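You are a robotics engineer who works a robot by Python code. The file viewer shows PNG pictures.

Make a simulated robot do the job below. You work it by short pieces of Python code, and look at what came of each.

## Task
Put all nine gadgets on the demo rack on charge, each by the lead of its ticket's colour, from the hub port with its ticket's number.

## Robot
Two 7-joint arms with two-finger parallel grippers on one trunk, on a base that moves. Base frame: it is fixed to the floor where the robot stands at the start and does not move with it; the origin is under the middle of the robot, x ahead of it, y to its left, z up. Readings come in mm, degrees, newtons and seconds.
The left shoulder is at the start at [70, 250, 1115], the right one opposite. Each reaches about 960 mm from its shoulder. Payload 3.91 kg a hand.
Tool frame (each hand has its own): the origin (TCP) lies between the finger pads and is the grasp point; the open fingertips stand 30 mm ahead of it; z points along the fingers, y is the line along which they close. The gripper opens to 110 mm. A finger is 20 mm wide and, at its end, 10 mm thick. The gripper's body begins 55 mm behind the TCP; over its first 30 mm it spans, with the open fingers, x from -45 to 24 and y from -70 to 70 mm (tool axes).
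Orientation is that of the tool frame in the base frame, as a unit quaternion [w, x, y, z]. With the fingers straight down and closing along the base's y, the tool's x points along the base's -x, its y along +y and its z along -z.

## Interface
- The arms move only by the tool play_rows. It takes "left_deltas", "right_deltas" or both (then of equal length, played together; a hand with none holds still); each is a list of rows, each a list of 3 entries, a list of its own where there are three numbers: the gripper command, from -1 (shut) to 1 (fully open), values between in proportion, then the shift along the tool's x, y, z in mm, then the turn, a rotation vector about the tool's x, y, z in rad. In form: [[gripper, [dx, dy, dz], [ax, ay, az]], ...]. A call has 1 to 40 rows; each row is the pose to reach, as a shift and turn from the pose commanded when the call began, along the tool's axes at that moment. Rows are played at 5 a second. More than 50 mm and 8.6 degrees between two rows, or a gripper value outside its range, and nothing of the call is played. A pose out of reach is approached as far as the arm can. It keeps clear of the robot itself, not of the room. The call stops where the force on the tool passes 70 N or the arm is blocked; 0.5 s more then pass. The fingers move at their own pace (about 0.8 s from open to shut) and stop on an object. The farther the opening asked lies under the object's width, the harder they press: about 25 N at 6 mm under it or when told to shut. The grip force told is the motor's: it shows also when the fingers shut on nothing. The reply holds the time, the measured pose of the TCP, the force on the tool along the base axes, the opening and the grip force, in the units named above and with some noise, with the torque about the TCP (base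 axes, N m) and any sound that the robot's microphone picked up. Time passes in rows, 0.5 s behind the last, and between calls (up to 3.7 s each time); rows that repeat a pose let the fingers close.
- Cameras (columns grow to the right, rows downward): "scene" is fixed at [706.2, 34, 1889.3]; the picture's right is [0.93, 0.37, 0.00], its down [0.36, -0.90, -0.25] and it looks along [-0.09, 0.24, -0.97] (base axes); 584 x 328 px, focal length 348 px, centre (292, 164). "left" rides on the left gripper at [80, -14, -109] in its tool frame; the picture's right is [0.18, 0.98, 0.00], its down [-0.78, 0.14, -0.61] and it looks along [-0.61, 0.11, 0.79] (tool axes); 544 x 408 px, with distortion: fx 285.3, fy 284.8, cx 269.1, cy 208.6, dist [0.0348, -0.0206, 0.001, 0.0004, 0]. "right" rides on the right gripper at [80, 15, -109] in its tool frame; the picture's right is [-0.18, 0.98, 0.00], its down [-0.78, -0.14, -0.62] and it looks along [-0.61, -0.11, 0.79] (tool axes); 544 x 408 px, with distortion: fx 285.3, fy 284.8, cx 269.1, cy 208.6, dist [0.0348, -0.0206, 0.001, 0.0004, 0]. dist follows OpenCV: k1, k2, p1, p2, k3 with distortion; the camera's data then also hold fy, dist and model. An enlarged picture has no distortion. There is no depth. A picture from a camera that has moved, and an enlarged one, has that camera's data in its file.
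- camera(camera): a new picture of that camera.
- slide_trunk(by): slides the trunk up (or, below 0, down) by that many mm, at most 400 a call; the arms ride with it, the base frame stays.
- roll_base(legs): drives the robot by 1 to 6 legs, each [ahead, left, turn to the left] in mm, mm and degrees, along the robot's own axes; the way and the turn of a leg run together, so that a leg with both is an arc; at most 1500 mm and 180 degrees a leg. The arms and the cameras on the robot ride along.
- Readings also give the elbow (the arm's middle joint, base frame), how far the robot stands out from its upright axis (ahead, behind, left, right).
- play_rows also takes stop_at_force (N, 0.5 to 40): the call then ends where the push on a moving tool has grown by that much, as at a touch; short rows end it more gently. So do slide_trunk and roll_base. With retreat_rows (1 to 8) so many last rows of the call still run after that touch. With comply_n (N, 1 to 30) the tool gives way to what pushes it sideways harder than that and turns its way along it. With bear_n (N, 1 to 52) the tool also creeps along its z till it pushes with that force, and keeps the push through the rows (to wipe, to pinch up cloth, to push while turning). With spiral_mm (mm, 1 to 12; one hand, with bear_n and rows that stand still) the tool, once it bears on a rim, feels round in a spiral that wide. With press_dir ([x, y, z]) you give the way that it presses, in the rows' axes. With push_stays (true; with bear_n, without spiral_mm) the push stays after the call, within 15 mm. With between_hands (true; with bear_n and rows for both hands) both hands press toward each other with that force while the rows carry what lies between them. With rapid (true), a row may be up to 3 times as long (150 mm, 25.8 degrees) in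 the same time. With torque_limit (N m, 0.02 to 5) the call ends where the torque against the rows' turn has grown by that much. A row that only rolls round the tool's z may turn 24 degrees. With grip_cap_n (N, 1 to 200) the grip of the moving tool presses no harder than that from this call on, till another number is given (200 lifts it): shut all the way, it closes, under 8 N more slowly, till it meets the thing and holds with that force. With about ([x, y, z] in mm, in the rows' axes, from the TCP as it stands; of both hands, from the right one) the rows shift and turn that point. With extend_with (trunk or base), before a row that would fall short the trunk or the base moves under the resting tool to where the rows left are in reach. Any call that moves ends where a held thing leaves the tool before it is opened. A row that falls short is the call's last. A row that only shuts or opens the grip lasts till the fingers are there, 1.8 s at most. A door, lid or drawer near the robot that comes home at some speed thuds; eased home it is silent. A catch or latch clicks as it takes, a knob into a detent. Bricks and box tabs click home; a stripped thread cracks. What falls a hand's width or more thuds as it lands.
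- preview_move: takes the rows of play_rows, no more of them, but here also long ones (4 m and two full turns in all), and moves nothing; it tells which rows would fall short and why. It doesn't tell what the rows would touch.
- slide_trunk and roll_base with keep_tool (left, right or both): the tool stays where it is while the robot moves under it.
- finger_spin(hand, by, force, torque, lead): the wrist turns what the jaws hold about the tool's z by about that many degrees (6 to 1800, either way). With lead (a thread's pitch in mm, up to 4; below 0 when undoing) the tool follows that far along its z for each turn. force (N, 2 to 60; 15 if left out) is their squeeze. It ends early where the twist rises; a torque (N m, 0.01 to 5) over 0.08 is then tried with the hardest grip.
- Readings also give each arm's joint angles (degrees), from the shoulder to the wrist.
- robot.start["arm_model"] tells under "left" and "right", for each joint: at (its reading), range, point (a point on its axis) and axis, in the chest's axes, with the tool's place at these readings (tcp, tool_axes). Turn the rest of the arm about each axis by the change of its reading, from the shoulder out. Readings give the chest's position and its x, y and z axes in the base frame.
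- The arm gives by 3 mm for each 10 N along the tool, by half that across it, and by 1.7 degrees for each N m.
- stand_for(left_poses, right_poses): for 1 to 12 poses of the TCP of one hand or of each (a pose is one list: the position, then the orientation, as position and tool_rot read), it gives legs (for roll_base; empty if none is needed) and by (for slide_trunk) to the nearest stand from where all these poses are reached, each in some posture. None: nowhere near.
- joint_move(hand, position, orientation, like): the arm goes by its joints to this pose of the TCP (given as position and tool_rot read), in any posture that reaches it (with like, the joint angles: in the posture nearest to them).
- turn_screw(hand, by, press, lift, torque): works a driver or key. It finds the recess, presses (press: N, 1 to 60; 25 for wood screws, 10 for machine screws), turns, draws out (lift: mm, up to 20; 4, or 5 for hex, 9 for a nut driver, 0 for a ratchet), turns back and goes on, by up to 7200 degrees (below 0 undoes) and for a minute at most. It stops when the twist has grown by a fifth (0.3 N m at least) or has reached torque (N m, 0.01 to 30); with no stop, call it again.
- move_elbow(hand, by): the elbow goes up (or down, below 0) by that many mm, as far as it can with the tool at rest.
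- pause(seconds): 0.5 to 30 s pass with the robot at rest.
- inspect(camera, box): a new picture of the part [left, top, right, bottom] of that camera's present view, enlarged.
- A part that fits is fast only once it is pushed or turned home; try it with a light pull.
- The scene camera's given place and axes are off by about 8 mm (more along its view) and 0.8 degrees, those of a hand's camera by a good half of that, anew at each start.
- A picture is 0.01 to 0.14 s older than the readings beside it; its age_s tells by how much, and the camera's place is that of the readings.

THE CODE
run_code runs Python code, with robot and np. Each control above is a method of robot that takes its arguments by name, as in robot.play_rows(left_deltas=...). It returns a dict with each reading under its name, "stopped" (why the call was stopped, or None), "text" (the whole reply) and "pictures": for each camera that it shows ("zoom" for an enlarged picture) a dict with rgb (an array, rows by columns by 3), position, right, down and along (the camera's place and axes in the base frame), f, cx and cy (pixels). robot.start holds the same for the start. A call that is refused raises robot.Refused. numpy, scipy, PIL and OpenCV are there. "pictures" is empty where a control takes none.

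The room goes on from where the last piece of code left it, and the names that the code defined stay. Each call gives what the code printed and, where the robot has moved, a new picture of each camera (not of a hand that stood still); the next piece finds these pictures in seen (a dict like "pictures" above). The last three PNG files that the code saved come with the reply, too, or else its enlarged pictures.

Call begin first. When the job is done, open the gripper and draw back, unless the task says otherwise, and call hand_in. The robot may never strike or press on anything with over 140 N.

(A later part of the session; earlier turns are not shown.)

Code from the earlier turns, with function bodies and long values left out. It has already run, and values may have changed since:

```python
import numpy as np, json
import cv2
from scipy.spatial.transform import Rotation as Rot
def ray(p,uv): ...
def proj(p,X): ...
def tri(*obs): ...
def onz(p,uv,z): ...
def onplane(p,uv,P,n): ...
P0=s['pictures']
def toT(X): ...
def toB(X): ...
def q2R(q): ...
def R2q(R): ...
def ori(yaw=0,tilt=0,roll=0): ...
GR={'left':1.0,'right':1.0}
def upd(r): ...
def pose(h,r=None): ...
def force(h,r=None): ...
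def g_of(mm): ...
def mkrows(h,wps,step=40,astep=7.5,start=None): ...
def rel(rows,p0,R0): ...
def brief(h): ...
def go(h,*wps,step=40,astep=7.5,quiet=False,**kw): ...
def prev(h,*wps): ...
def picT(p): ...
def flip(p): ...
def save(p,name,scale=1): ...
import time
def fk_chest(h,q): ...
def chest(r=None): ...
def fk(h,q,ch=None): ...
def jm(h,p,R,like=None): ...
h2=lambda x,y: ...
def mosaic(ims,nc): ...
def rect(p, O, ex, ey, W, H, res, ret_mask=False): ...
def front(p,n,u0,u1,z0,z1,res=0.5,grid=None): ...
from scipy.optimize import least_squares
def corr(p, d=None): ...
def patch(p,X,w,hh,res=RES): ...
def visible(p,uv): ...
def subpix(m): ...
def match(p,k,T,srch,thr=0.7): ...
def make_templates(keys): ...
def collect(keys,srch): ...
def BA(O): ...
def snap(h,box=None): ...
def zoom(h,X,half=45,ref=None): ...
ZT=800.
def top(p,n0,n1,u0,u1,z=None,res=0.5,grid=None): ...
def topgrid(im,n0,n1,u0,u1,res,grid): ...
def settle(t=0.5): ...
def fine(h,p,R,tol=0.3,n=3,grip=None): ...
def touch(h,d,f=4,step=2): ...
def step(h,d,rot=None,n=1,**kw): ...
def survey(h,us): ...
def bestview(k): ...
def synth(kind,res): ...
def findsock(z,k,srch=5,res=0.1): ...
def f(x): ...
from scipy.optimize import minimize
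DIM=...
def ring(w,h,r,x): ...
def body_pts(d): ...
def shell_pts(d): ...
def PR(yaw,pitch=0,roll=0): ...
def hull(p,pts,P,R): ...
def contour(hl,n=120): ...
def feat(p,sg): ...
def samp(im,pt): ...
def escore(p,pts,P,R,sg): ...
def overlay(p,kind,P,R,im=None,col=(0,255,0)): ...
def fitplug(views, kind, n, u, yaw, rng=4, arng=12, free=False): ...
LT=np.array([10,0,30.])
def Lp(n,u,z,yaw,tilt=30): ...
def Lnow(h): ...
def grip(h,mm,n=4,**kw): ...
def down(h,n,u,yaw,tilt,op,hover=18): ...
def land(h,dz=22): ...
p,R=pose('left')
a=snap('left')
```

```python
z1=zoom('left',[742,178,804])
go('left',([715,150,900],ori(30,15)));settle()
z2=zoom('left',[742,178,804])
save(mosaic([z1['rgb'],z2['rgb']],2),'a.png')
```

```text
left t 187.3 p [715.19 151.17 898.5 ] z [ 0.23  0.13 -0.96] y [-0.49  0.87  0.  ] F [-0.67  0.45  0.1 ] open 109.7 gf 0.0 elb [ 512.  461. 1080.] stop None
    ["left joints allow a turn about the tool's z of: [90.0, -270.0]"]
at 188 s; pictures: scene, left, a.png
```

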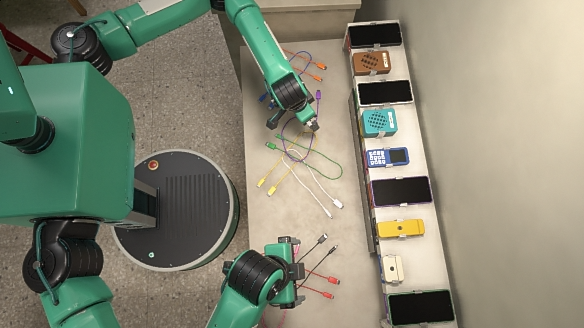

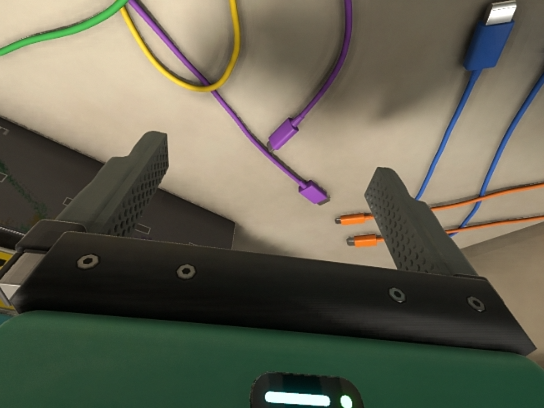

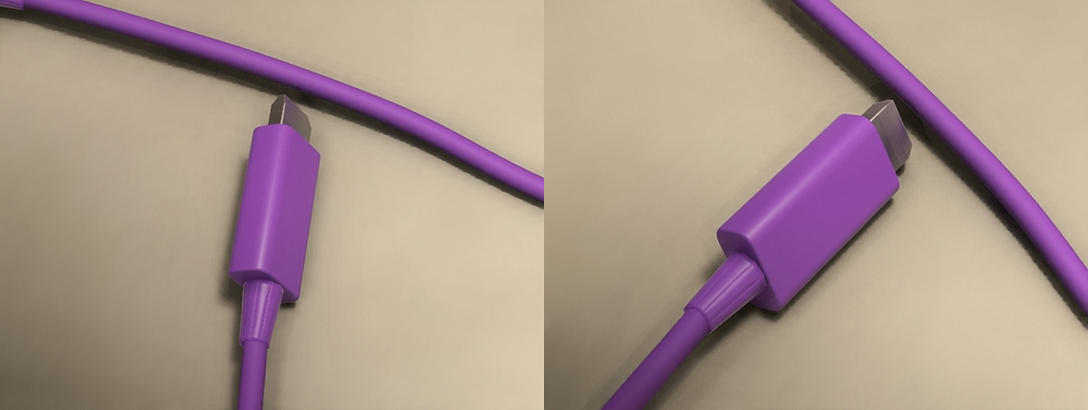

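```python
go('left',([742,152,870],ori(0,0),0),quiet=True)
p=np.array([742,152,838.0]);go('left',(p,ori(0,0)),(p,None),quiet=True);print(fine('left',p,ori(0,0),tol=0.6))
go('left',([742,184,838],ori(0,0)),step=4,stop_at_force=4)
go('left',([742,184,860],ori(0,0)),([730,180,900],ori(0,0),110),quiet=True);settle()
z1=zoom('left',[742,178,804])
save(z1,'a.png')
```

```text
[1.1  1.12 0.4 ]
left t 194.8 p [742.81 169.13 837.  ] z [-0.   -0.01 -1.  ] y [ 0.    1.   -0.01] F [-0.04  0.13 -0.4 ] open 0.0 gf 20.1 elb [ 502.  458. 1052.] stop stopped in row 5 (left hand): the force on the tool changed by as much as was asked; the commanded pose now lies on the row's line, as far along as the tool got
    ["left joints allow a turn about the tool's z of: [40.0, -310.0]", "stopped in row 5 (left hand): the force on the tool changed by as much as was asked; the commanded pose now lies on the row's line, as far along as the tool got"]
at 196 s; pictures: scene, left, a.png
```

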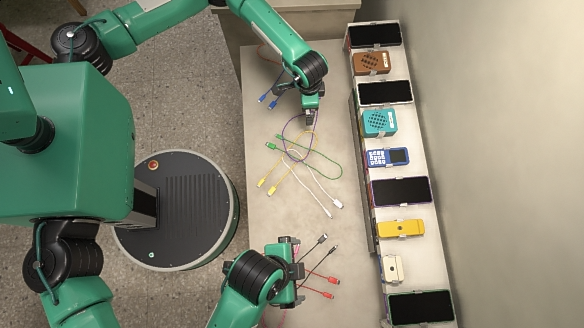

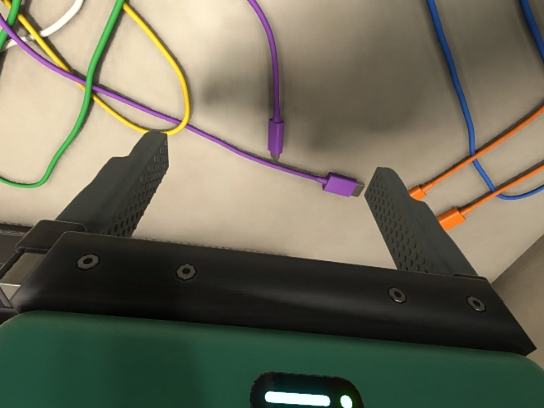

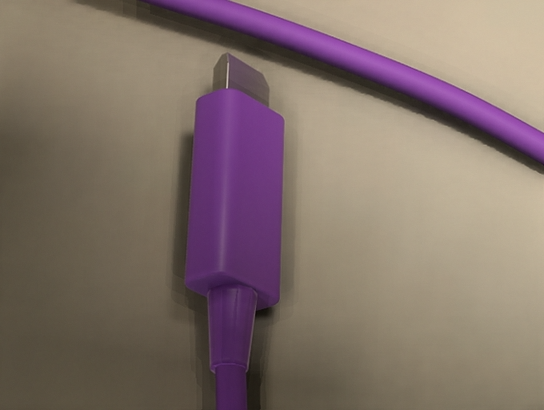

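```python
go('left',([742,158,870],ori(0,0),0),quiet=True)
p=np.array([742,158,839.0]);go('left',(p,ori(0,0)),(p,None),quiet=True);print(fine('left',p,ori(0,0),tol=0.6))
ims=[]
for i in range(6):
    r=step('left',[0,4,0],n=2);brief('left')
    ims.append(zoom('left',[738,178,804],60)['rgb'])
    if np.linalg.norm(force('left'))>10: break
save(mosaic(ims,3),'a.png')
```

```text
[0.19 0.93 0.5 ]
left t 202.5 p [740.94 162.46 838.9 ] z [-0.01 -0.   -1.  ] y [ 0.  1. -0.] F [-0.36 -0.05 -0.6 ] open 0.1 gf 0.1 elb [ 512.  454. 1053.] stop None
left t 203.1 p [740.   165.95 839.2 ] z [-0.01 -0.   -1.  ] y [ 0.  1. -0.] F [-0.09 -0.18 -1.  ] open 0.1 gf 0.1 elb [ 509.  455. 1052.] stop None
left t 203.6 p [741.2  170.83 841.1 ] z [-0.01 -0.   -1.  ] y [ 0.  1. -0.] F [0.13 0.04 0.8 ] open 0.1 gf 0.0 elb [ 506.  460. 1056.] stop None
left t 204.4 p [740.61 175.48 838.8 ] z [-0.01 -0.   -1.  ] y [ 0.  1. -0.] F [-0.58 -0.27 -0.9 ] open 0.1 gf 0.0 elb [ 501.  460. 1054.] stop None
left t 205.4 p [742.39 179.95 837.9 ] z [-0.01 -0.   -1.  ] y [ 0.  1. -0.] F [-0.63 -0.36  0.6 ] open 0.1 gf 0.1 elb [ 501.  463. 1054.] stop None
left t 206.0 p [741.27 182.19 838.5 ] z [-0.01 -0.   -1.  ] y [ 0.  1. -0.] F [-0.67 -0.22  0.1 ] open 0.1 gf 0.0 elb [ 502.  465. 1054.] stop None
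at 206 s; pictures: scene, left, a.png
```

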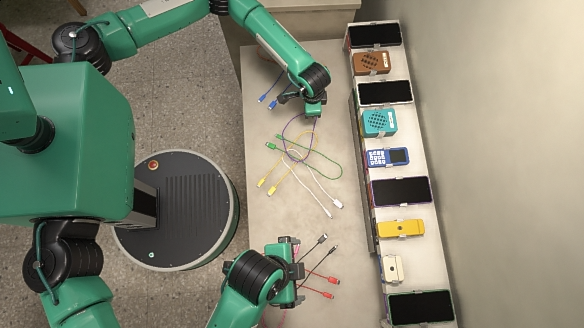

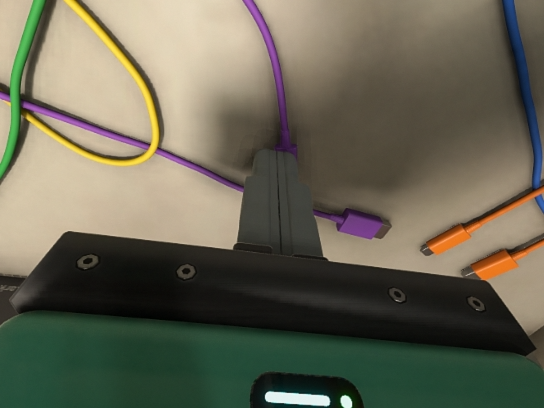

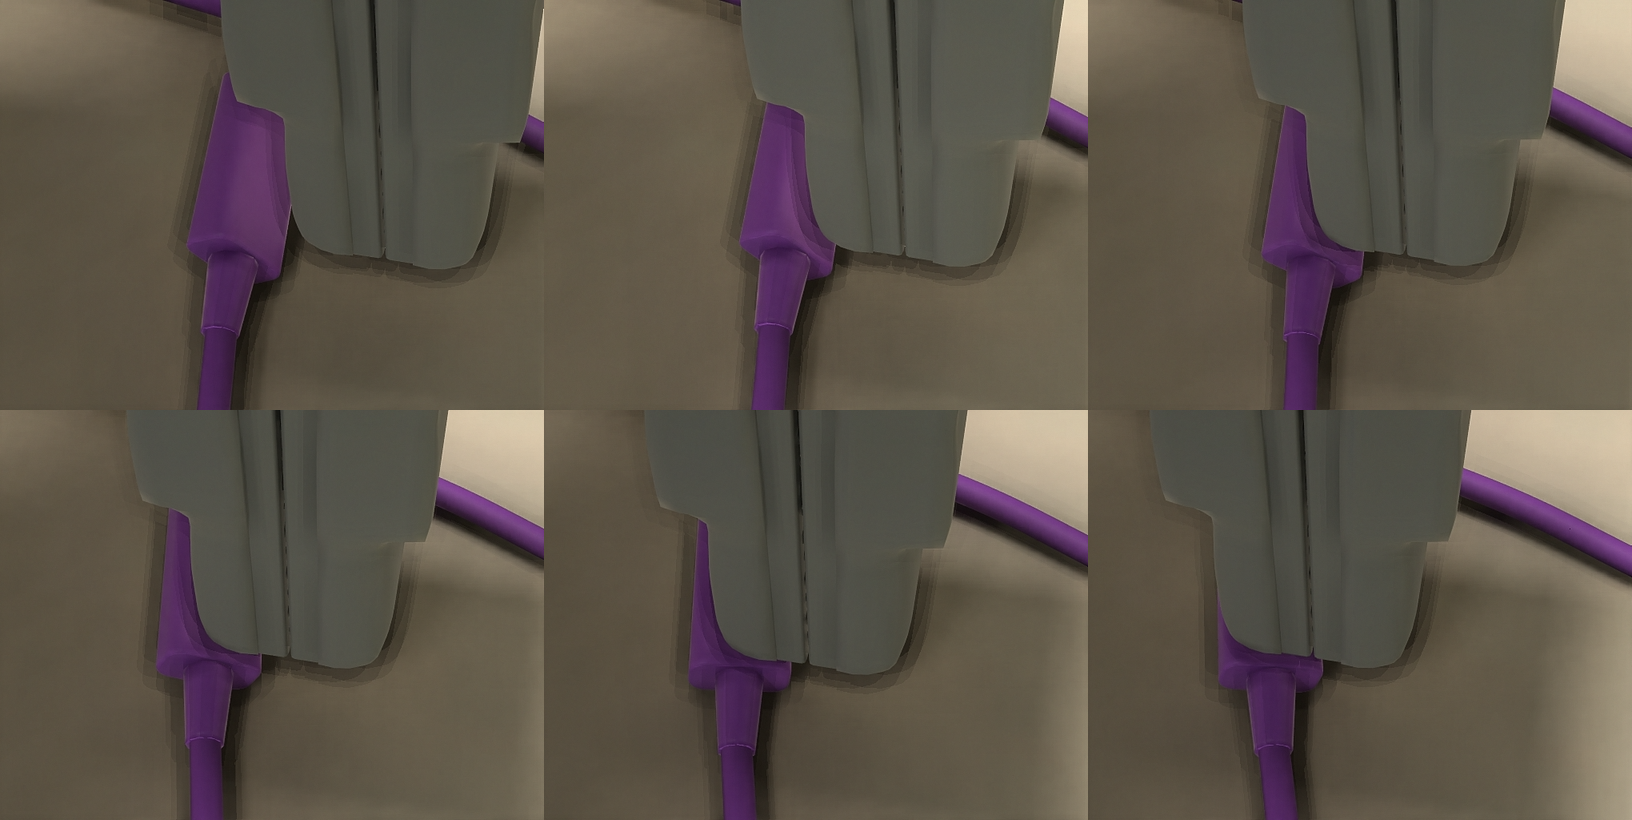

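```python
p,R=pose('left')
go('left',(p+[0,0,25],R),step=8,quiet=True);go('left',([730,180,900],ori(0,0),110),quiet=True);settle(2)
z1=zoom('left',[742,184,804])
save(z1,'a.png')
```

```text
at 210 s; pictures: scene, left, a.png
```

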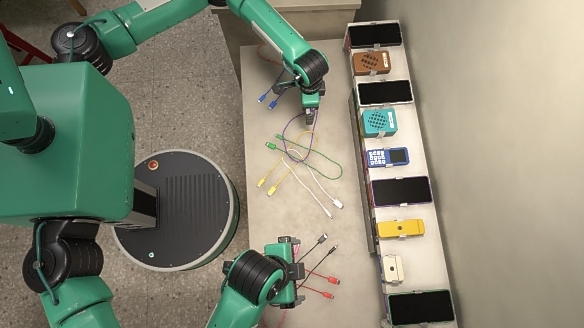

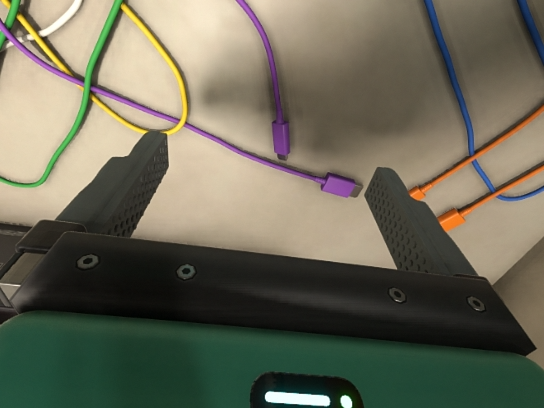

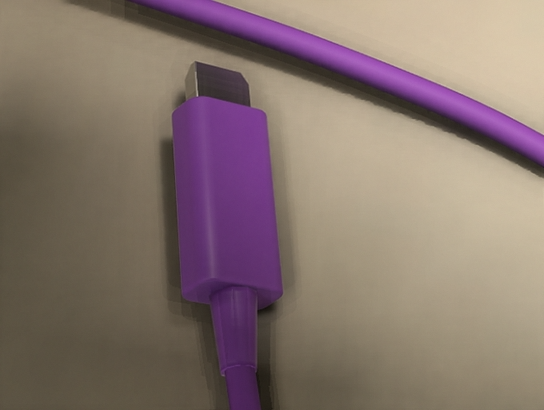

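```python
PARK={'left':([560,380,1080],ori(0,10)),'right':([560,-400,1080],ori(0,10))}
go('left',([700,250,1000],ori(0,5)),PARK['left'],quiet=True)
go('right',([700,0,1000],ori(0,10)),([735,185,890],ori(0,0)));settle()
z1=zoom('right',[742,184,804])
go('right',Lp(735,184,835,0,30));settle()
z2=zoom('right',[742,184,804])
def fitroll(views,kind,n,u,yaw,rolls=(-60,-30,0,30,60,90),rng=4):
    # plug resting on the table, possibly rolled; n,u centre of overmold
    d=DIM[kind];pts=body_pts(d)+[d['L']/2,0,0];nv=len(views)
    def mk(x):
        R=PR(x[2],x[4] if len(x)>4 else 0,x[3]); return np.array([x[0],x[1],ZT-(pts@R.T)[:,2].min()]),R
    def sc(x,sg):
        P,R=mk(x[:5]);off=np.vstack([np.zeros(2),np.reshape(x[5:],(-1,2))]) if len(x)>5 else np.zeros((nv,2))
        return -sum(escore(p,pts,P+np.r_[o,0],R,sg) for p,o in zip(views,off))+0.002*(off**2).sum()+(0.0002*x[4]**2 if len(x)>4 else 0)
    if kind=='B': rolls=(0,)
    st=max(1,rng/4)
    G=[(n+a,u+b,yaw+c,0) for a in np.arange(-rng,rng+.1,st) for b in np.arange(-rng,rng+.1,st) for c in np.arange(-12,13,6)]
    x0=np.array(min(G,key=lambda x:sc(x,6)));best=[]
    for ro in rolls:
        x=x0.copy();x[3]=ro
        o=minimize(sc,x,args=(4,),method='Nelder-Mead',options=dict(initial_simplex=x+np.vstack([np.zeros(4),np.diag([1,1,4,12])]),xatol=.05,fatol=1e-4));best.append((o.fun,o.x))
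    best.sort(key=lambda b:b[0]);out=[]
    for _,x in best[:3]:
        x=np.r_[x,0,np.zeros(2*(nv-1))]
        for sg in(3,1.5):
            o=minimize(sc,x,args=(sg,),method='Nelder-Mead',options=dict(initial_simplex=x+np.vstack([np.zeros(len(x)),np.diag([.5,.5,2,6,2]+[.5]*(2*nv-2))]),xatol=.03,fatol=1e-5,maxfev=900));x=o.x
        out.append((o.fun,x))
    x=min(out,key=lambda b:b[0])[1];C,R=mk(x[:5]);P=C+R[:,0]*d['L']/2
    off=np.vstack([np.zeros(2),x[5:].reshape(-1,2)])
    ims=[overlay(p,kind,P+np.r_[o,0],R) for p,o in zip(views,off)]
    print('fit n,u,yaw,roll,pitch',x)
    return P+np.r_[off[-1],0],R,x,ims
t=time.time();P,R,x,ims=fitroll([z1,z2],'C',742,184,5);print(time.time()-t)
save(mosaic(ims,2),'a.png')
```

```text
right t 216.2 p [733.04 184.73 891.  ] z [ 0.  0. -1.] y [-0.  1.  0.] F [-0.22 -0.89 -0.6 ] open 109.8 gf 0.0 elb [ 560. -145. 1092.] stop None
    ["right joints allow a turn about the tool's z of: [290.0, -50.0]"]
right t 218.0 p [729.02 184.27 866.  ] z [ 0.5  -0.   -0.87] y [0. 1. 0.] F [-0.4  -0.36  0.  ] open 109.8 gf 0.1 elb [ 567. -174. 1106.] stop None
    ["right joints allow a turn about the tool's z of: [290.0, -80.0]"]
fit n,u,yaw,roll,pitch [740.45 190.43  14.96  39.19  -0.01  -2.03  -0.23]
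2.5253384113311768
at 218 s; pictures: scene, right, left, a.png
```

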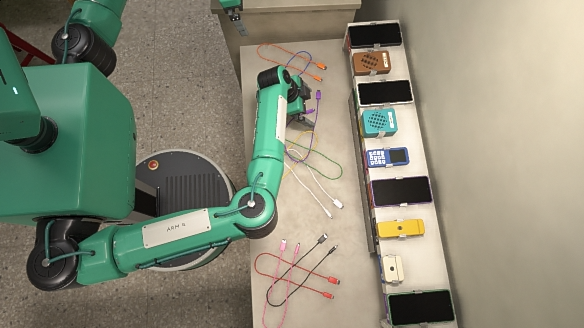

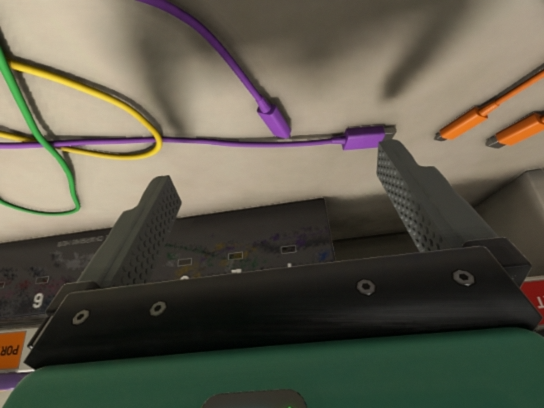

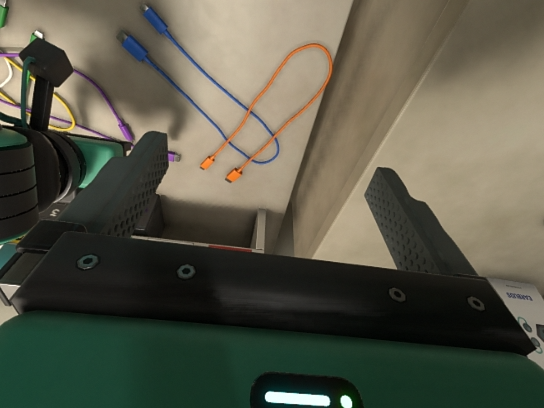

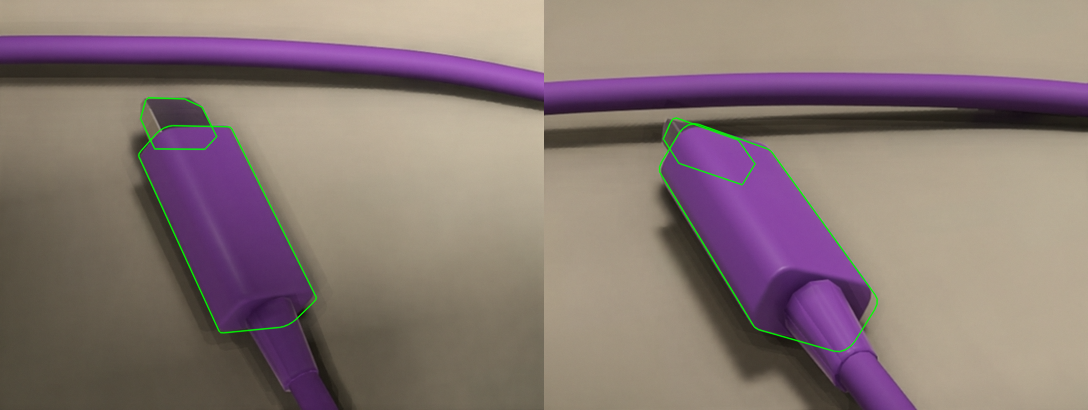

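```python
settle(15)
z3=zoom('right',[742,184,804])
P,R,x,ims=fitroll([z3],'C',739,190,14)
save(mosaic([z2['rgb'],z3['rgb']],2),'a.png')
```

```text
fit n,u,yaw,roll,pitch [738.46 190.22  14.75  38.31  -0.21]
at 233 s; pictures: scene, a.png
```

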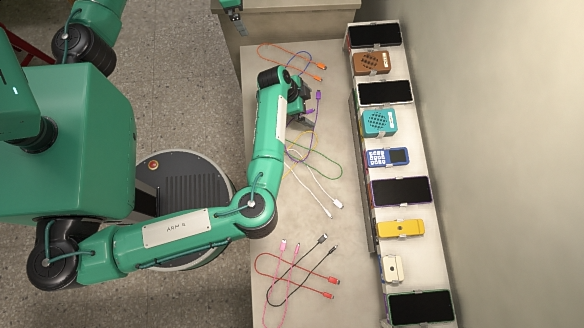

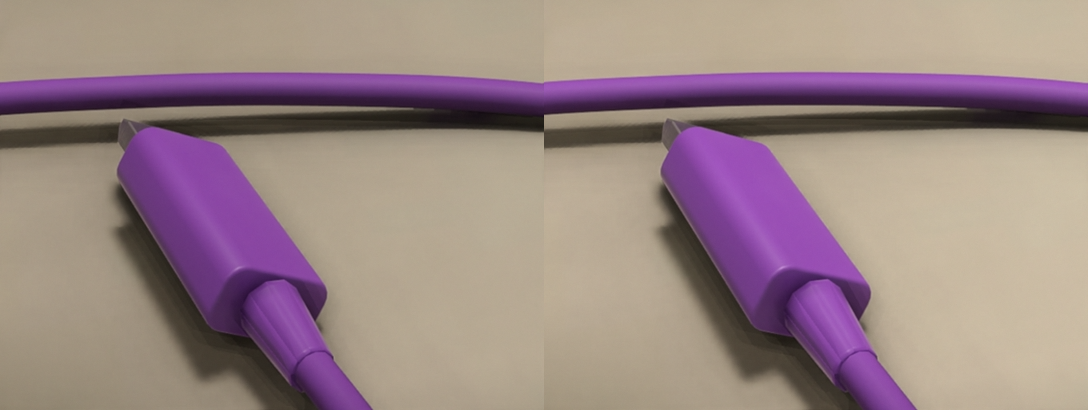

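```python
def Lp(n,u,z,yaw,tilt=30,roll=0):
    R=ori(yaw,tilt,roll); return np.array([n,u,z],float)-R@LT,R
def down(h,n,u,yaw,tilt,op,hover=16,roll=0):
    p,R=Lp(n,u,ZT+hover,yaw,tilt,roll)
    go(h,(p,R,op),(p,R),quiet=True); fine(h,p,R,tol=0.8,n=2)
def Lcam(h,v):  # L point in the frame the picture v sees it
    return Lnow(h)
c=P-R[:,0]*19.5;print(c)
down('right',c[0],c[1],14.8,30,22,hover=18,roll=8)
land('right')
def handzoom(h,half=50):
    p,Rt=pose(h); return zoom(h,p+Rt@np.array([2,0,28.]),half)
z0=handzoom('right')
grip('right',0,n=8,grip_cap_n=3);brief('right')
z1=handzoom('right')
save(mosaic([z0['rgb'],z1['rgb']],2),'a.png')
```

```text
[731.21 188.31 805.73]
landed [731.37 188.82 802.13] [-0.8  -0.05  0.7 ] True
right t 239.0 p [725.75 182.88 832.6 ] z [ 0.46  0.24 -0.86] y [-0.25  0.96  0.14] F [0.4  0.13 0.7 ] open 11.6 gf 3.6 elb [ 569. -219. 1078.] stop None
at 239 s; pictures: scene, right, a.png
```

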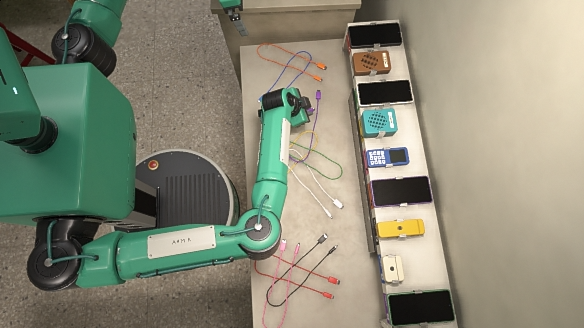

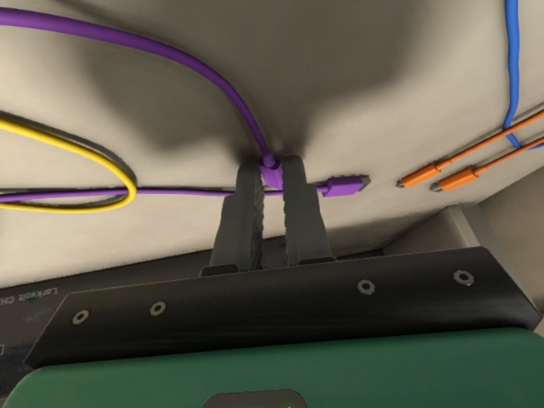

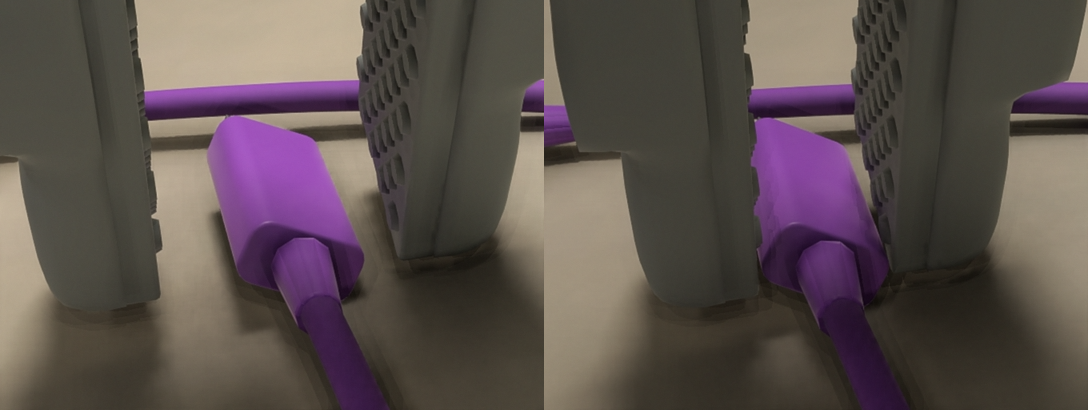

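```python
grip('right',0,n=5,grip_cap_n=25);brief('right')
z0=handzoom('right')
p,Rt=pose('right')
go('right',(p+[0,0,30],Rt),step=10);settle()
z1=handzoom('right')
save(mosaic([z0['rgb'],z1['rgb']],2),'a.png')
```

```text
right t 240.1 p [726.96 183.29 832.7 ] z [ 0.46  0.24 -0.86] y [-0.25  0.96  0.14] F [-0.    0.45  0.5 ] open 10.6 gf 24.7 elb [ 569. -219. 1080.] stop None
right t 241.0 p [727.68 183.83 863.3 ] z [ 0.46  0.24 -0.86] y [-0.25  0.96  0.14] F [0.36 0.27 0.4 ] open 10.6 gf 24.6 elb [ 572. -221. 1097.] stop None
    ["right joints allow a turn about the tool's z of: [300.0, -80.0]"]
at 242 s; pictures: scene, right, a.png
```

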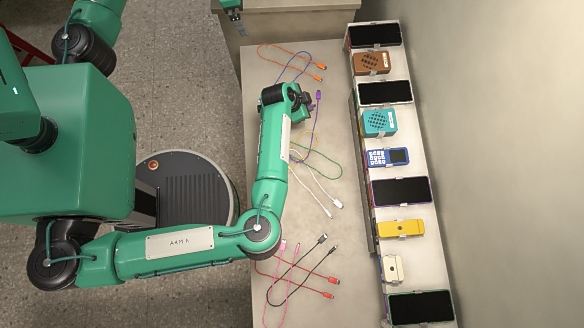

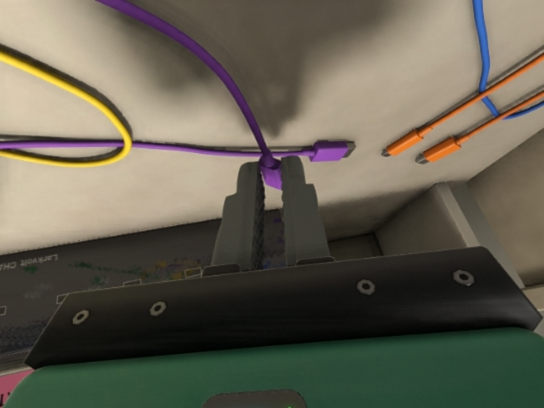

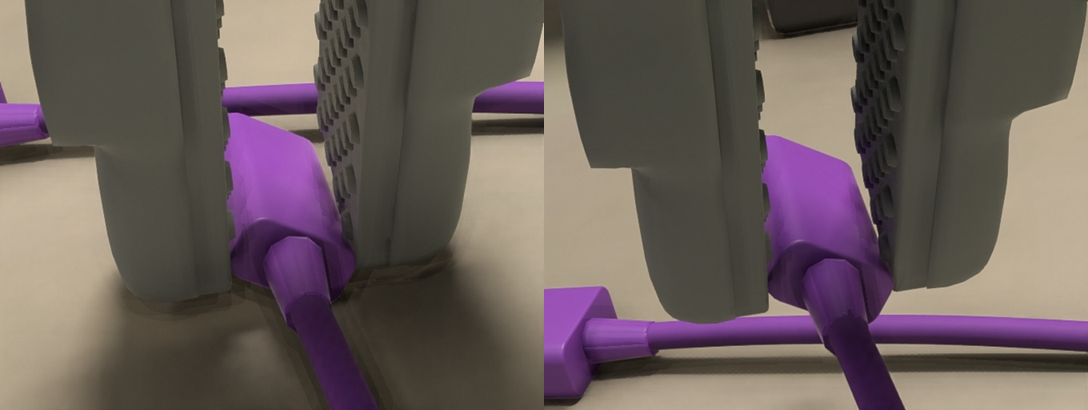

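```python
CAMT={'left':(np.array([80,-14,-109.]),np.array([-0.61,0.11,0.79])),'right':(np.array([80,15,-109.]),np.array([-0.61,-0.11,0.79]))}
def lookat(h,C,X,off=14):
    d=np.array(X,float)-np.array(C,float)
    yaw=np.degrees(np.arctan2(d[1],d[0]))+(-7 if h=='left' else 7); ang=np.degrees(np.arctan2(np.hypot(d[0],d[1]),-d[2]))
    R=ori(yaw,ang+off-37.7); return np.array(C,float)-R@CAMT[h][0],R
go('right',Lp(715,120,900,10,30),Lp(730,0,960,5,30),step=15)
go('left',lookat('left',[520,330,1020],[730,60,830]));settle()
save(snap('left'),'a.png',2)
```

```text
right t 245.4 p [722.92  -1.19 990.1 ] z [ 0.5   0.05 -0.87] y [-0.09  1.    0.  ] F [-0.22  0.45  0.7 ] open 10.6 gf 25.1 elb [ 547. -375. 1191.] stop None
    ["right joints allow a turn about the tool's z of: [300.0, -70.0]"]
left t 248.5 p [592.33 239.35 994.8 ] z [ 0.34 -0.45 -0.83] y [ 0.78  0.63 -0.02] F [-0.18  0.09  0.4 ] open 109.7 gf 0.1 elb [ 310.  626. 1127.] stop None
    ['left hand out of reach, approached as far as the arm can: row 9 (row 9: joint 7 at its end (1 is at the shoulder); short by 22.0 mm and 9.0 degrees)', "left joints allow a turn about the tool's z of: [0.0, -340.0]"]
at 249 s; pictures: scene, right, left, a.png
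```

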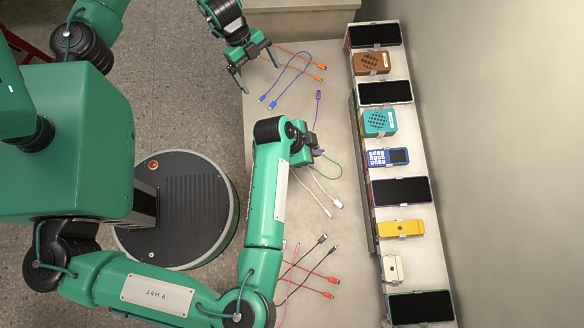

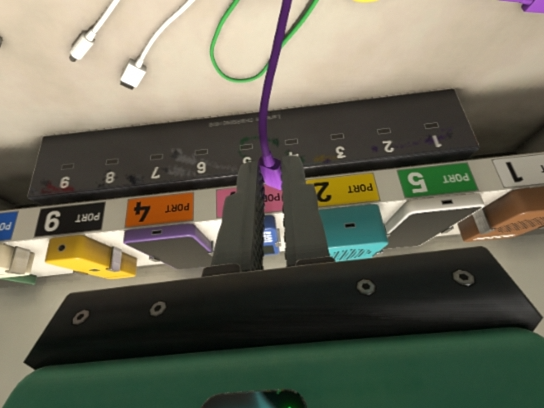

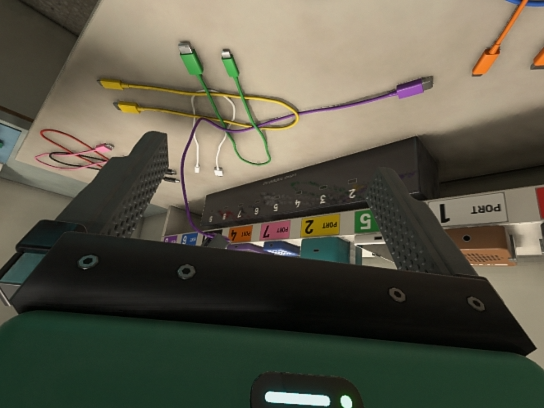

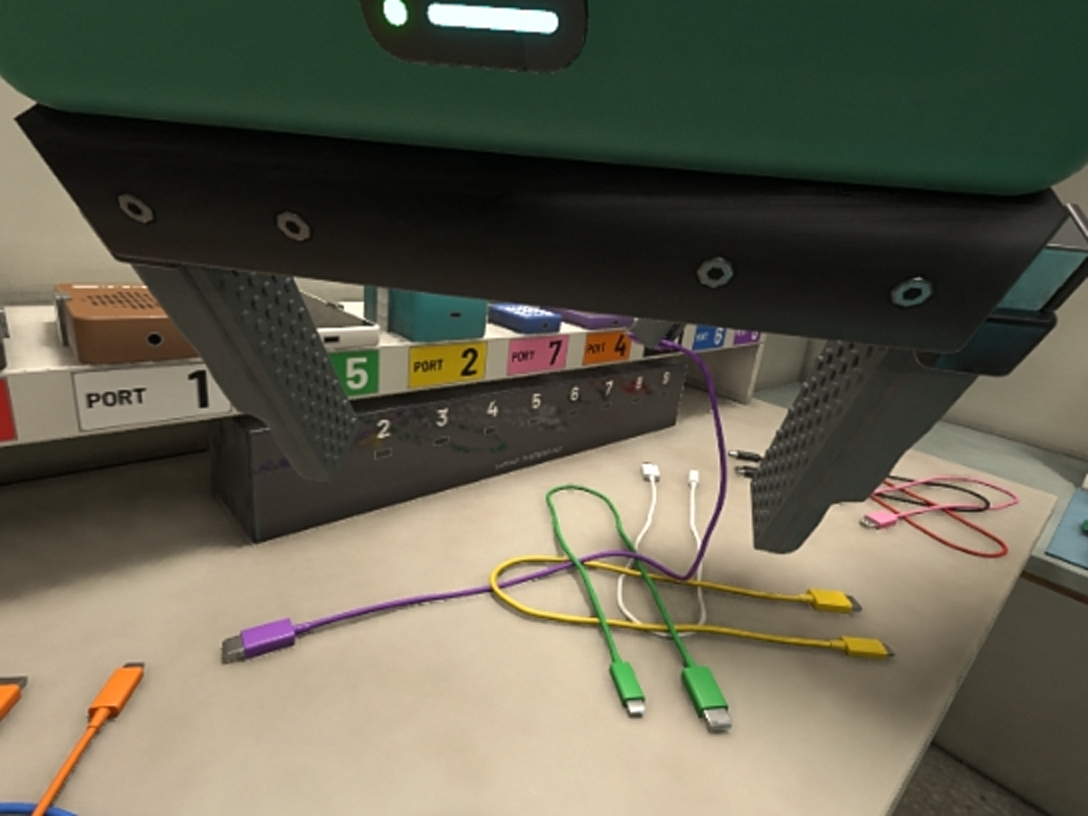

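```python
ims=[]
for u,z in ((-80,1000),(-140,1030),(-180,1050),(-210,1070)):
    go('right',Lp(730,u,z,0,30),step=15,quiet=True)
    ims.append(snap('left',[130,200,450,400])['rgb'])
brief('right')
save(mosaic(ims,2),'a.png')
```

```text
right t 255.5 p [ 722.89 -211.25 1100.6 ] z [ 0.49  0.   -0.87] y [-0.  1. -0.] F [-0.13 -0.27  0.6 ] open 10.6 gf 25.0 elb [ 442. -530. 1219.] stop None
at 257 s; pictures: scene, right, a.png
```

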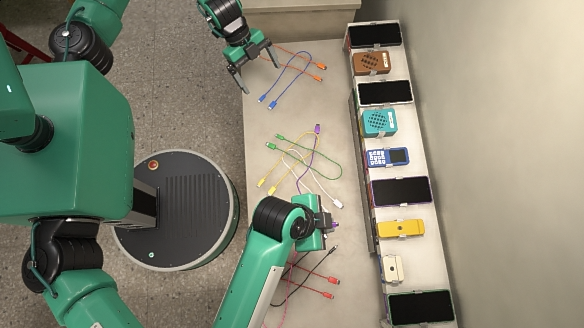

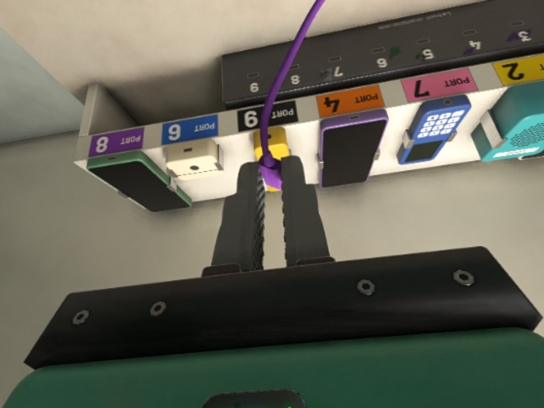

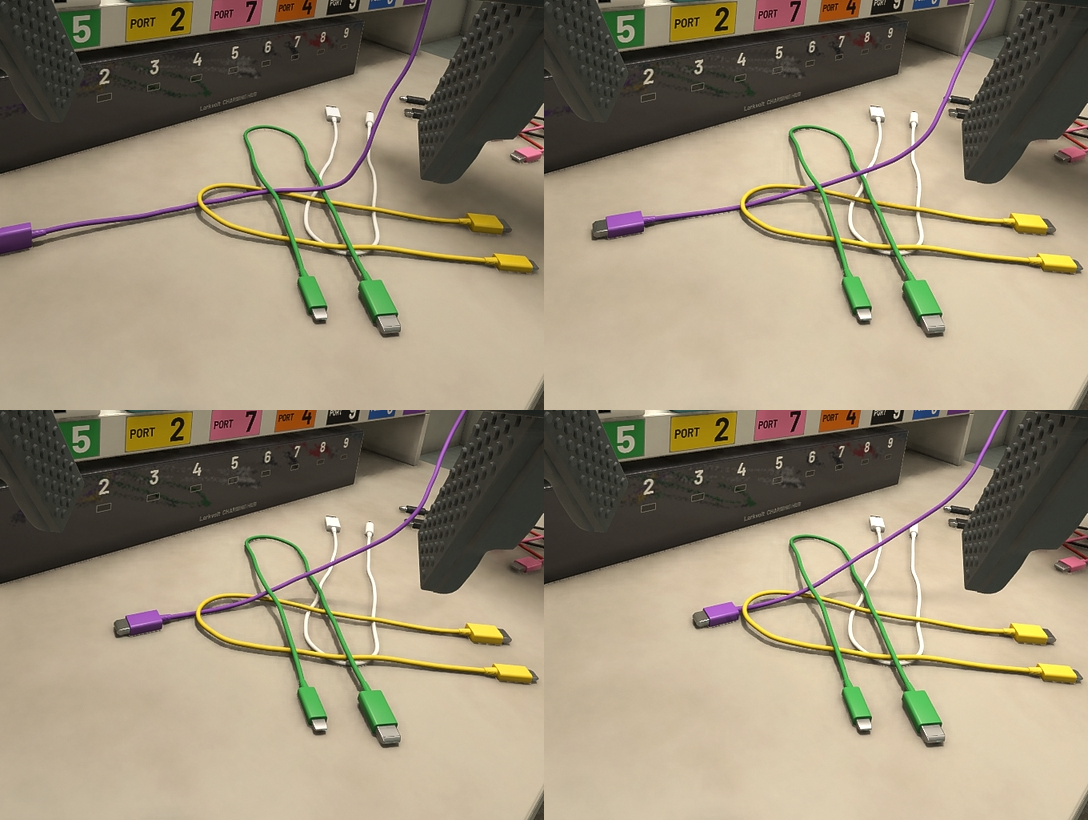

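```python
ims=[]
for u,z in ((-225,1080),(-245,1090),(-265,1100),(-285,1110)):
    go('right',Lp(730,u,z,0,30),step=8,quiet=True)
    ims.append(snap('left',[180,220,420,370])['rgb'])
brief('right')
save(mosaic(ims,2),'a.png')
```

```text
right t 261.9 p [ 722.62 -282.85 1139.9 ] z [ 0.49  0.   -0.87] y [-0.  1. -0.] F [-0.18  0.09  0.1 ] open 10.6 gf 25.3 elb [ 405. -564. 1218.] stop None
at 262 s; pictures: scene, right, a.png
```

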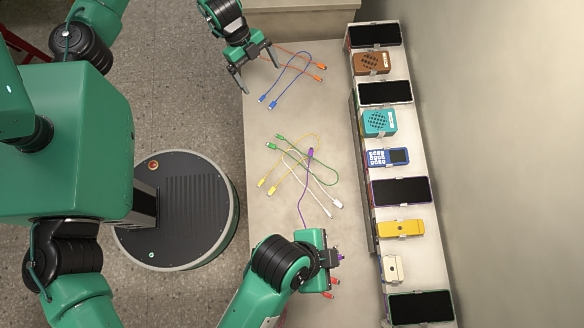

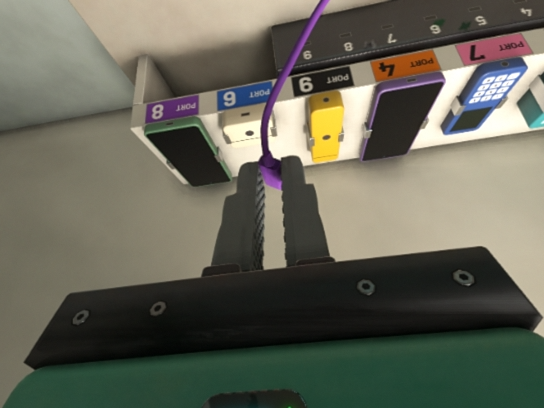

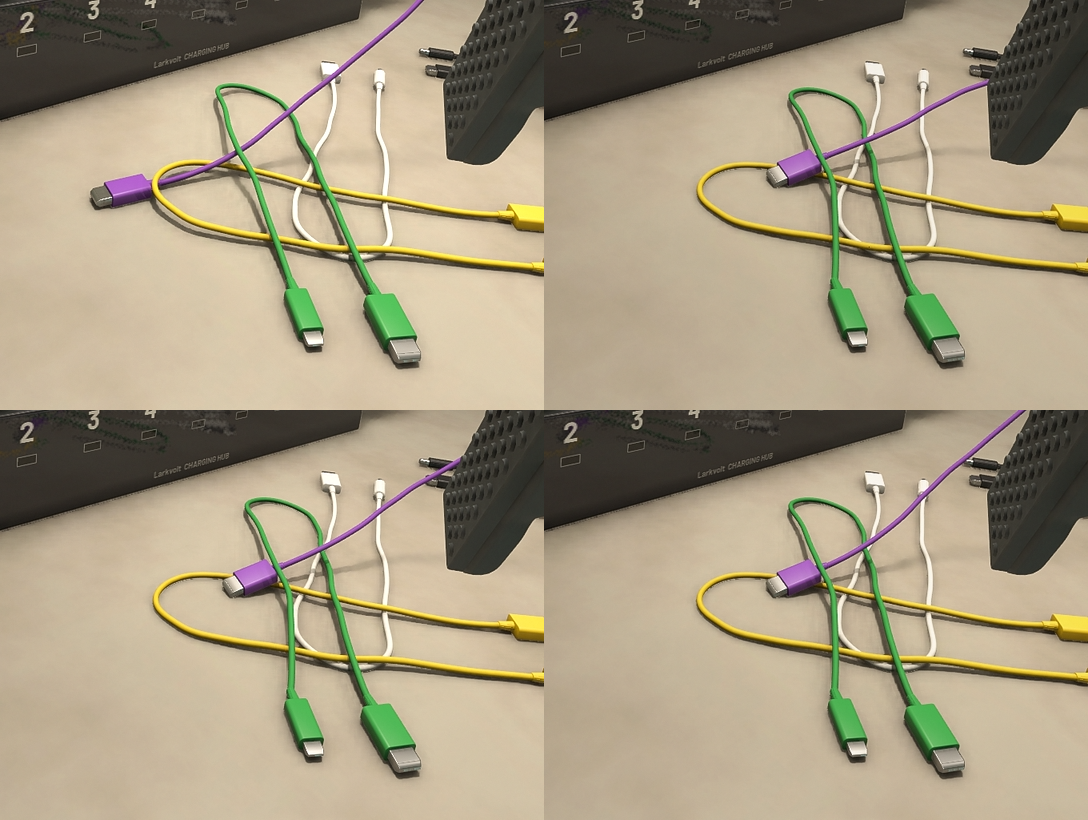

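```python
ims=[]
for u,z in ((-300,1120),(-320,1125),(-340,1130),(-360,1130)):
    go('right',Lp(735,u,z,0,30),step=8,quiet=True)
    ims.append(snap('left',[180,220,420,370])['rgb'])
brief('right')
save(mosaic(ims,2),'a.png')
```

```text
right t 267.3 p [ 727.94 -361.82 1160.3 ] z [ 0.5  -0.   -0.87] y [0.01 1.   0.  ] F [-0.05  0.58 -0.2 ] open 10.6 gf 25.4 elb [ 366. -592. 1207.] stop None
at 268 s; pictures: scene, right, a.png
```

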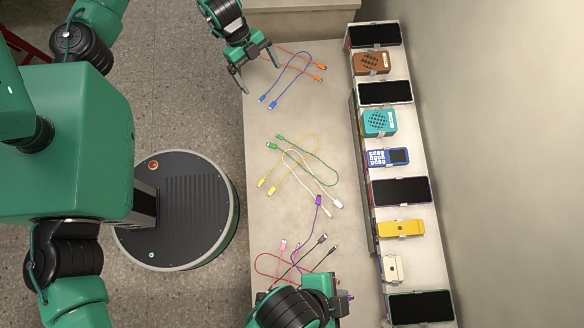

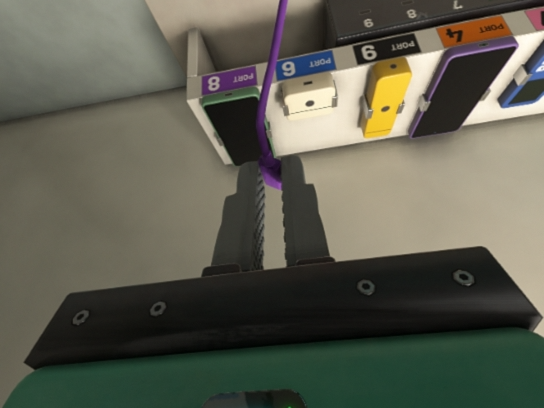

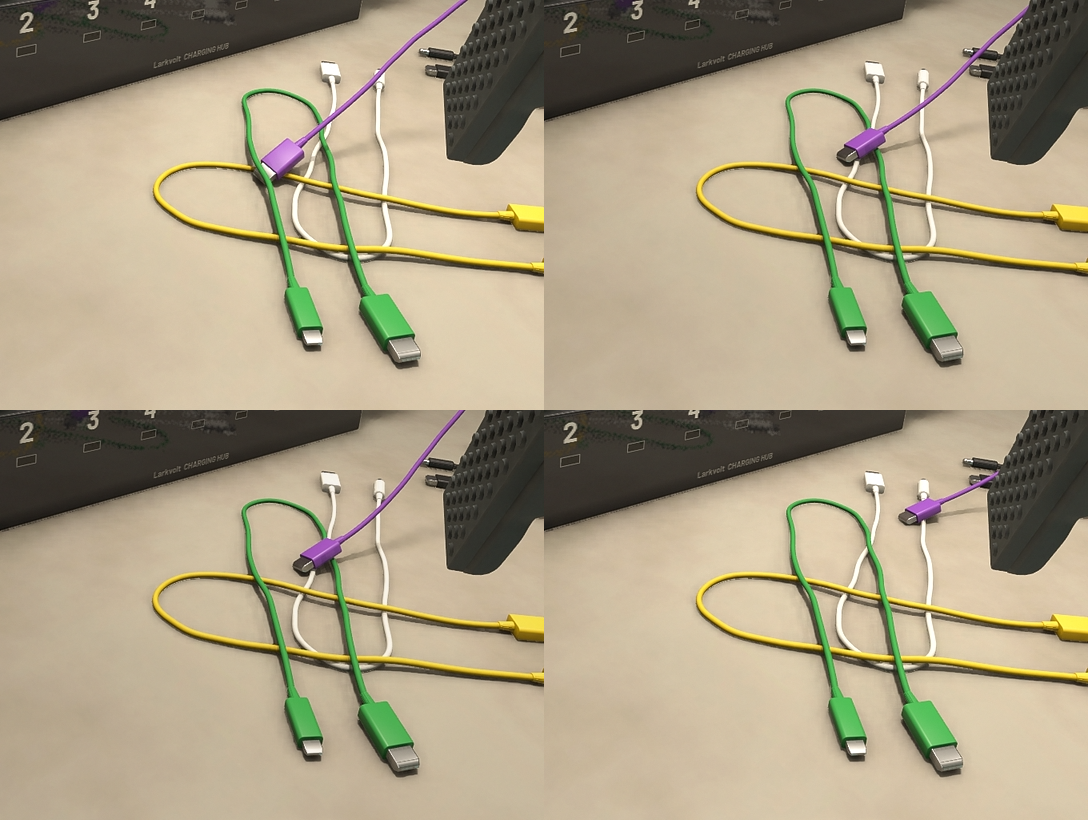

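```python
go('right',Lp(660,-375,1130,0,30),Lp(630,-390,1130,0,30),step=8,quiet=True)
def scenetop(n0=500,n1=900,u0=-540,u1=480,res=0.8):
    ims=[];acc=None
    boxes=[[225,25,385,115],[225,100,385,190],[230,170,390,260],[235,238,395,328]]
    for b in boxes:
        z=snap('scene',b);z=scorr(z);im=top(z,n0,n1,u0,u1,res=res)
        m=cv2.erode((im.sum(2)>0).astype(np.uint8),np.ones((5,5)))>0
        if acc is None: acc=np.zeros_like(im)
        acc[m]=im[m]
    return topgrid(acc,n0,n1,u0,u1,res,50)
# scene camera correction from known plug positions
S=picT(P0['scene'])
kn=[((323,96),[791.2,240,806]),((336,97.5),[832.7,227,805]),((319,78.5),[778.5,309,805]),((333,281),[759,-348,806]),((283,245),[620,-238,806]),((270,145),[607,78,806]),((337,204),[800,-143,806])]
def scorr(p,d=None):
    d=SC if d is None else d
    q=dict(p);q['position']=p['position']+d[:3];dR=Rot.from_rotvec(d[3:]).as_matrix()
    for k in('right','down','along'): q[k]=dR@p[k]
    return q
o=least_squares(lambda d:np.r_[np.concatenate([proj(scorr(S,d),X)-uv for uv,X in kn]),d[:3]/10,d[3:]/0.02],np.zeros(6),loss='soft_l1');SC=o.x;print(SC,o.fun)
save(scenetop(),'a.png');save(snap('left',[180,220,420,370]),'b.png')
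```

```text
[  0.36   2.79 -11.3    0.01   0.     0.01] [ 0.13 -0.27 -0.24  0.98 -1.63 -0.69 -0.39 -1.67 -0.42 -0.29  1.65  0.33  1.59  4.53  0.04  0.28 -1.13  0.47  0.08  0.33]
at 274 s; pictures: scene, right, a.png, b.png
```

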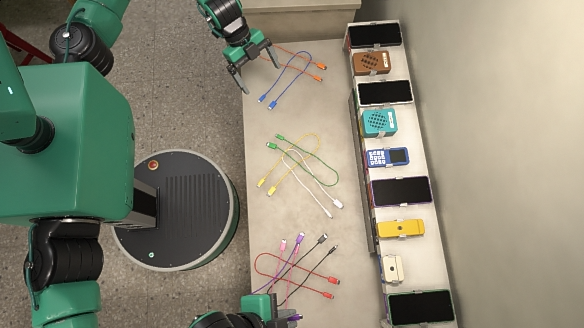

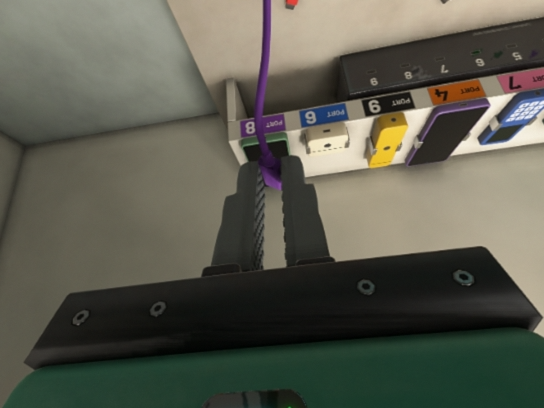

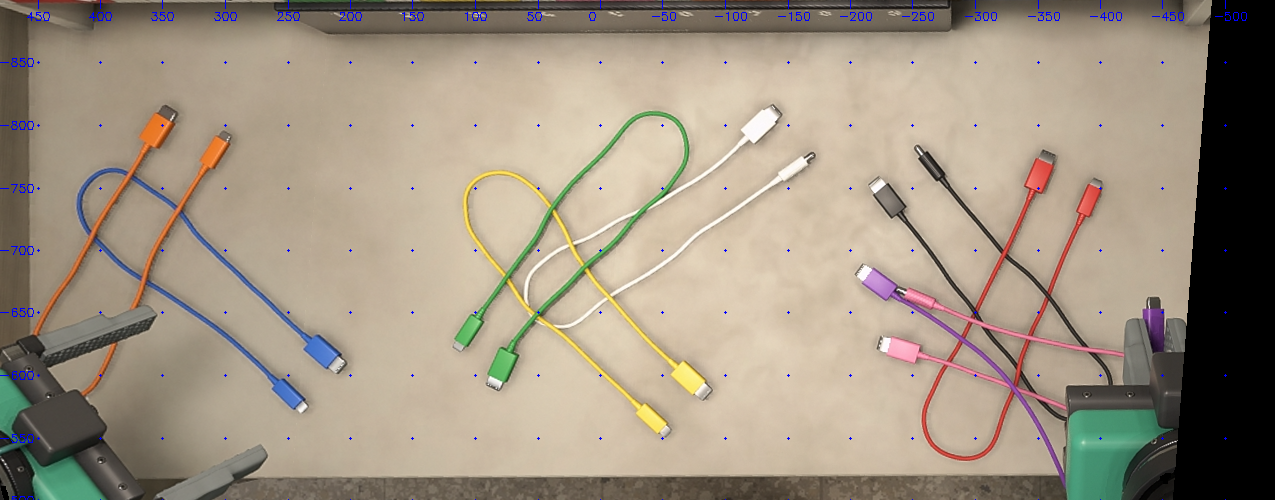

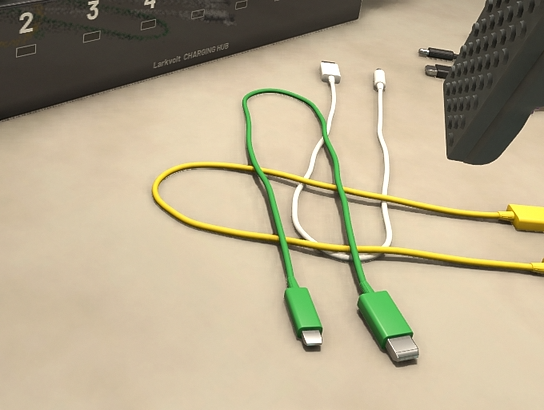

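```python
Rg=ori(14.8,30,8);pg=np.array([726.0,183.0,832.6])
IH={'right':('C',Rg.T@(P-pg),Rg.T@R)}
print(IH)
go('right',Lp(680,-385,1060,0,30),Lp(760,-410,970,0,30),Lp(810,-419,938,0,30),step=15);settle()
def fithand(h,views=None,free_roll=True):
    kind,t,Q=IH[h];d=DIM[kind];views=views or [handzoom(h,40)]
    p,Rt=pose(h);R0=ori(0,30).T   # plug axes in the tool frame for the nominal grip
    e=Rot.from_matrix(R0.T@Q).as_euler('ZYX',degrees=True)
    pts=body_pts(d)
    def mk(x):
        Qn=R0@PR(x[5],x[3],x[4]);c=t-Q[:,0]*14;c[1]=0
        return c+R0@x[:3]+Qn[:,0]*14,Qn
    def sc(x,sg):
        tn,Qn=mk(x)
        return -sum(escore(v,pts,p+Rt@tn,Rt@Qn,sg) for v in views)+0.002*(x[0]**2+4*x[1]**2+x[2]**2)+0.0002*(x[3]+e[1])**2+0.001*x[5]**2
    best=[]
    for dr in(-12,0,12):
      for dz in (-1,1):
        x=np.array([0,0,dz,-e[1],e[2]+dr,0.])
        for sg in(4,2):
            o=minimize(sc,x,args=(sg,),method='Nelder-Mead',options=dict(initial_simplex=x+np.vstack([np.zeros(6),np.diag([.7,.4,.7,3,6,1.5])]),xatol=.03,fatol=1e-5,maxfev=700));x=o.x
        best.append((o.fun,x))
    x=min(best,key=lambda b:b[0])[1];tn,Qn=mk(x);print('in hand d(ax,lat,up),pitch,roll,yaw',x,'t',tn)
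    return (kind,tn,Qn),[overlay(v,kind,p+Rt@tn,Rt@Qn) for v in views]
ih,ims=fithand('right')
save(mosaic(ims+[handzoom('right',40)['rgb']],2),'a.png');save(snap('right'),'b.png',2)
```

```text
{'right': ('C', array([-8.81, -0.  , 36.51]), array([[-0.86, -0.25, -0.43],
       [-0.  ,  0.86, -0.5 ],
       [ 0.5 , -0.44, -0.75]]))}
right t 278.4 p [ 805.01 -419.91  969.2 ] z [ 0.5  -0.   -0.86] y [ 0.  1. -0.] F [-1.39 -0.09  0.4 ] open 10.6 gf 25.2 elb [ 379. -592. 1146.] stop None
    ["right joints allow a turn about the tool's z of: [320.0, -30.0]"]
in hand d(ax,lat,up),pitch,roll,yaw [-0.91 -0.52 -0.46 -0.09 60.26 -3.08] t [-7.8  -1.27 36.42]
at 279 s; pictures: scene, right, a.png, b.png
```

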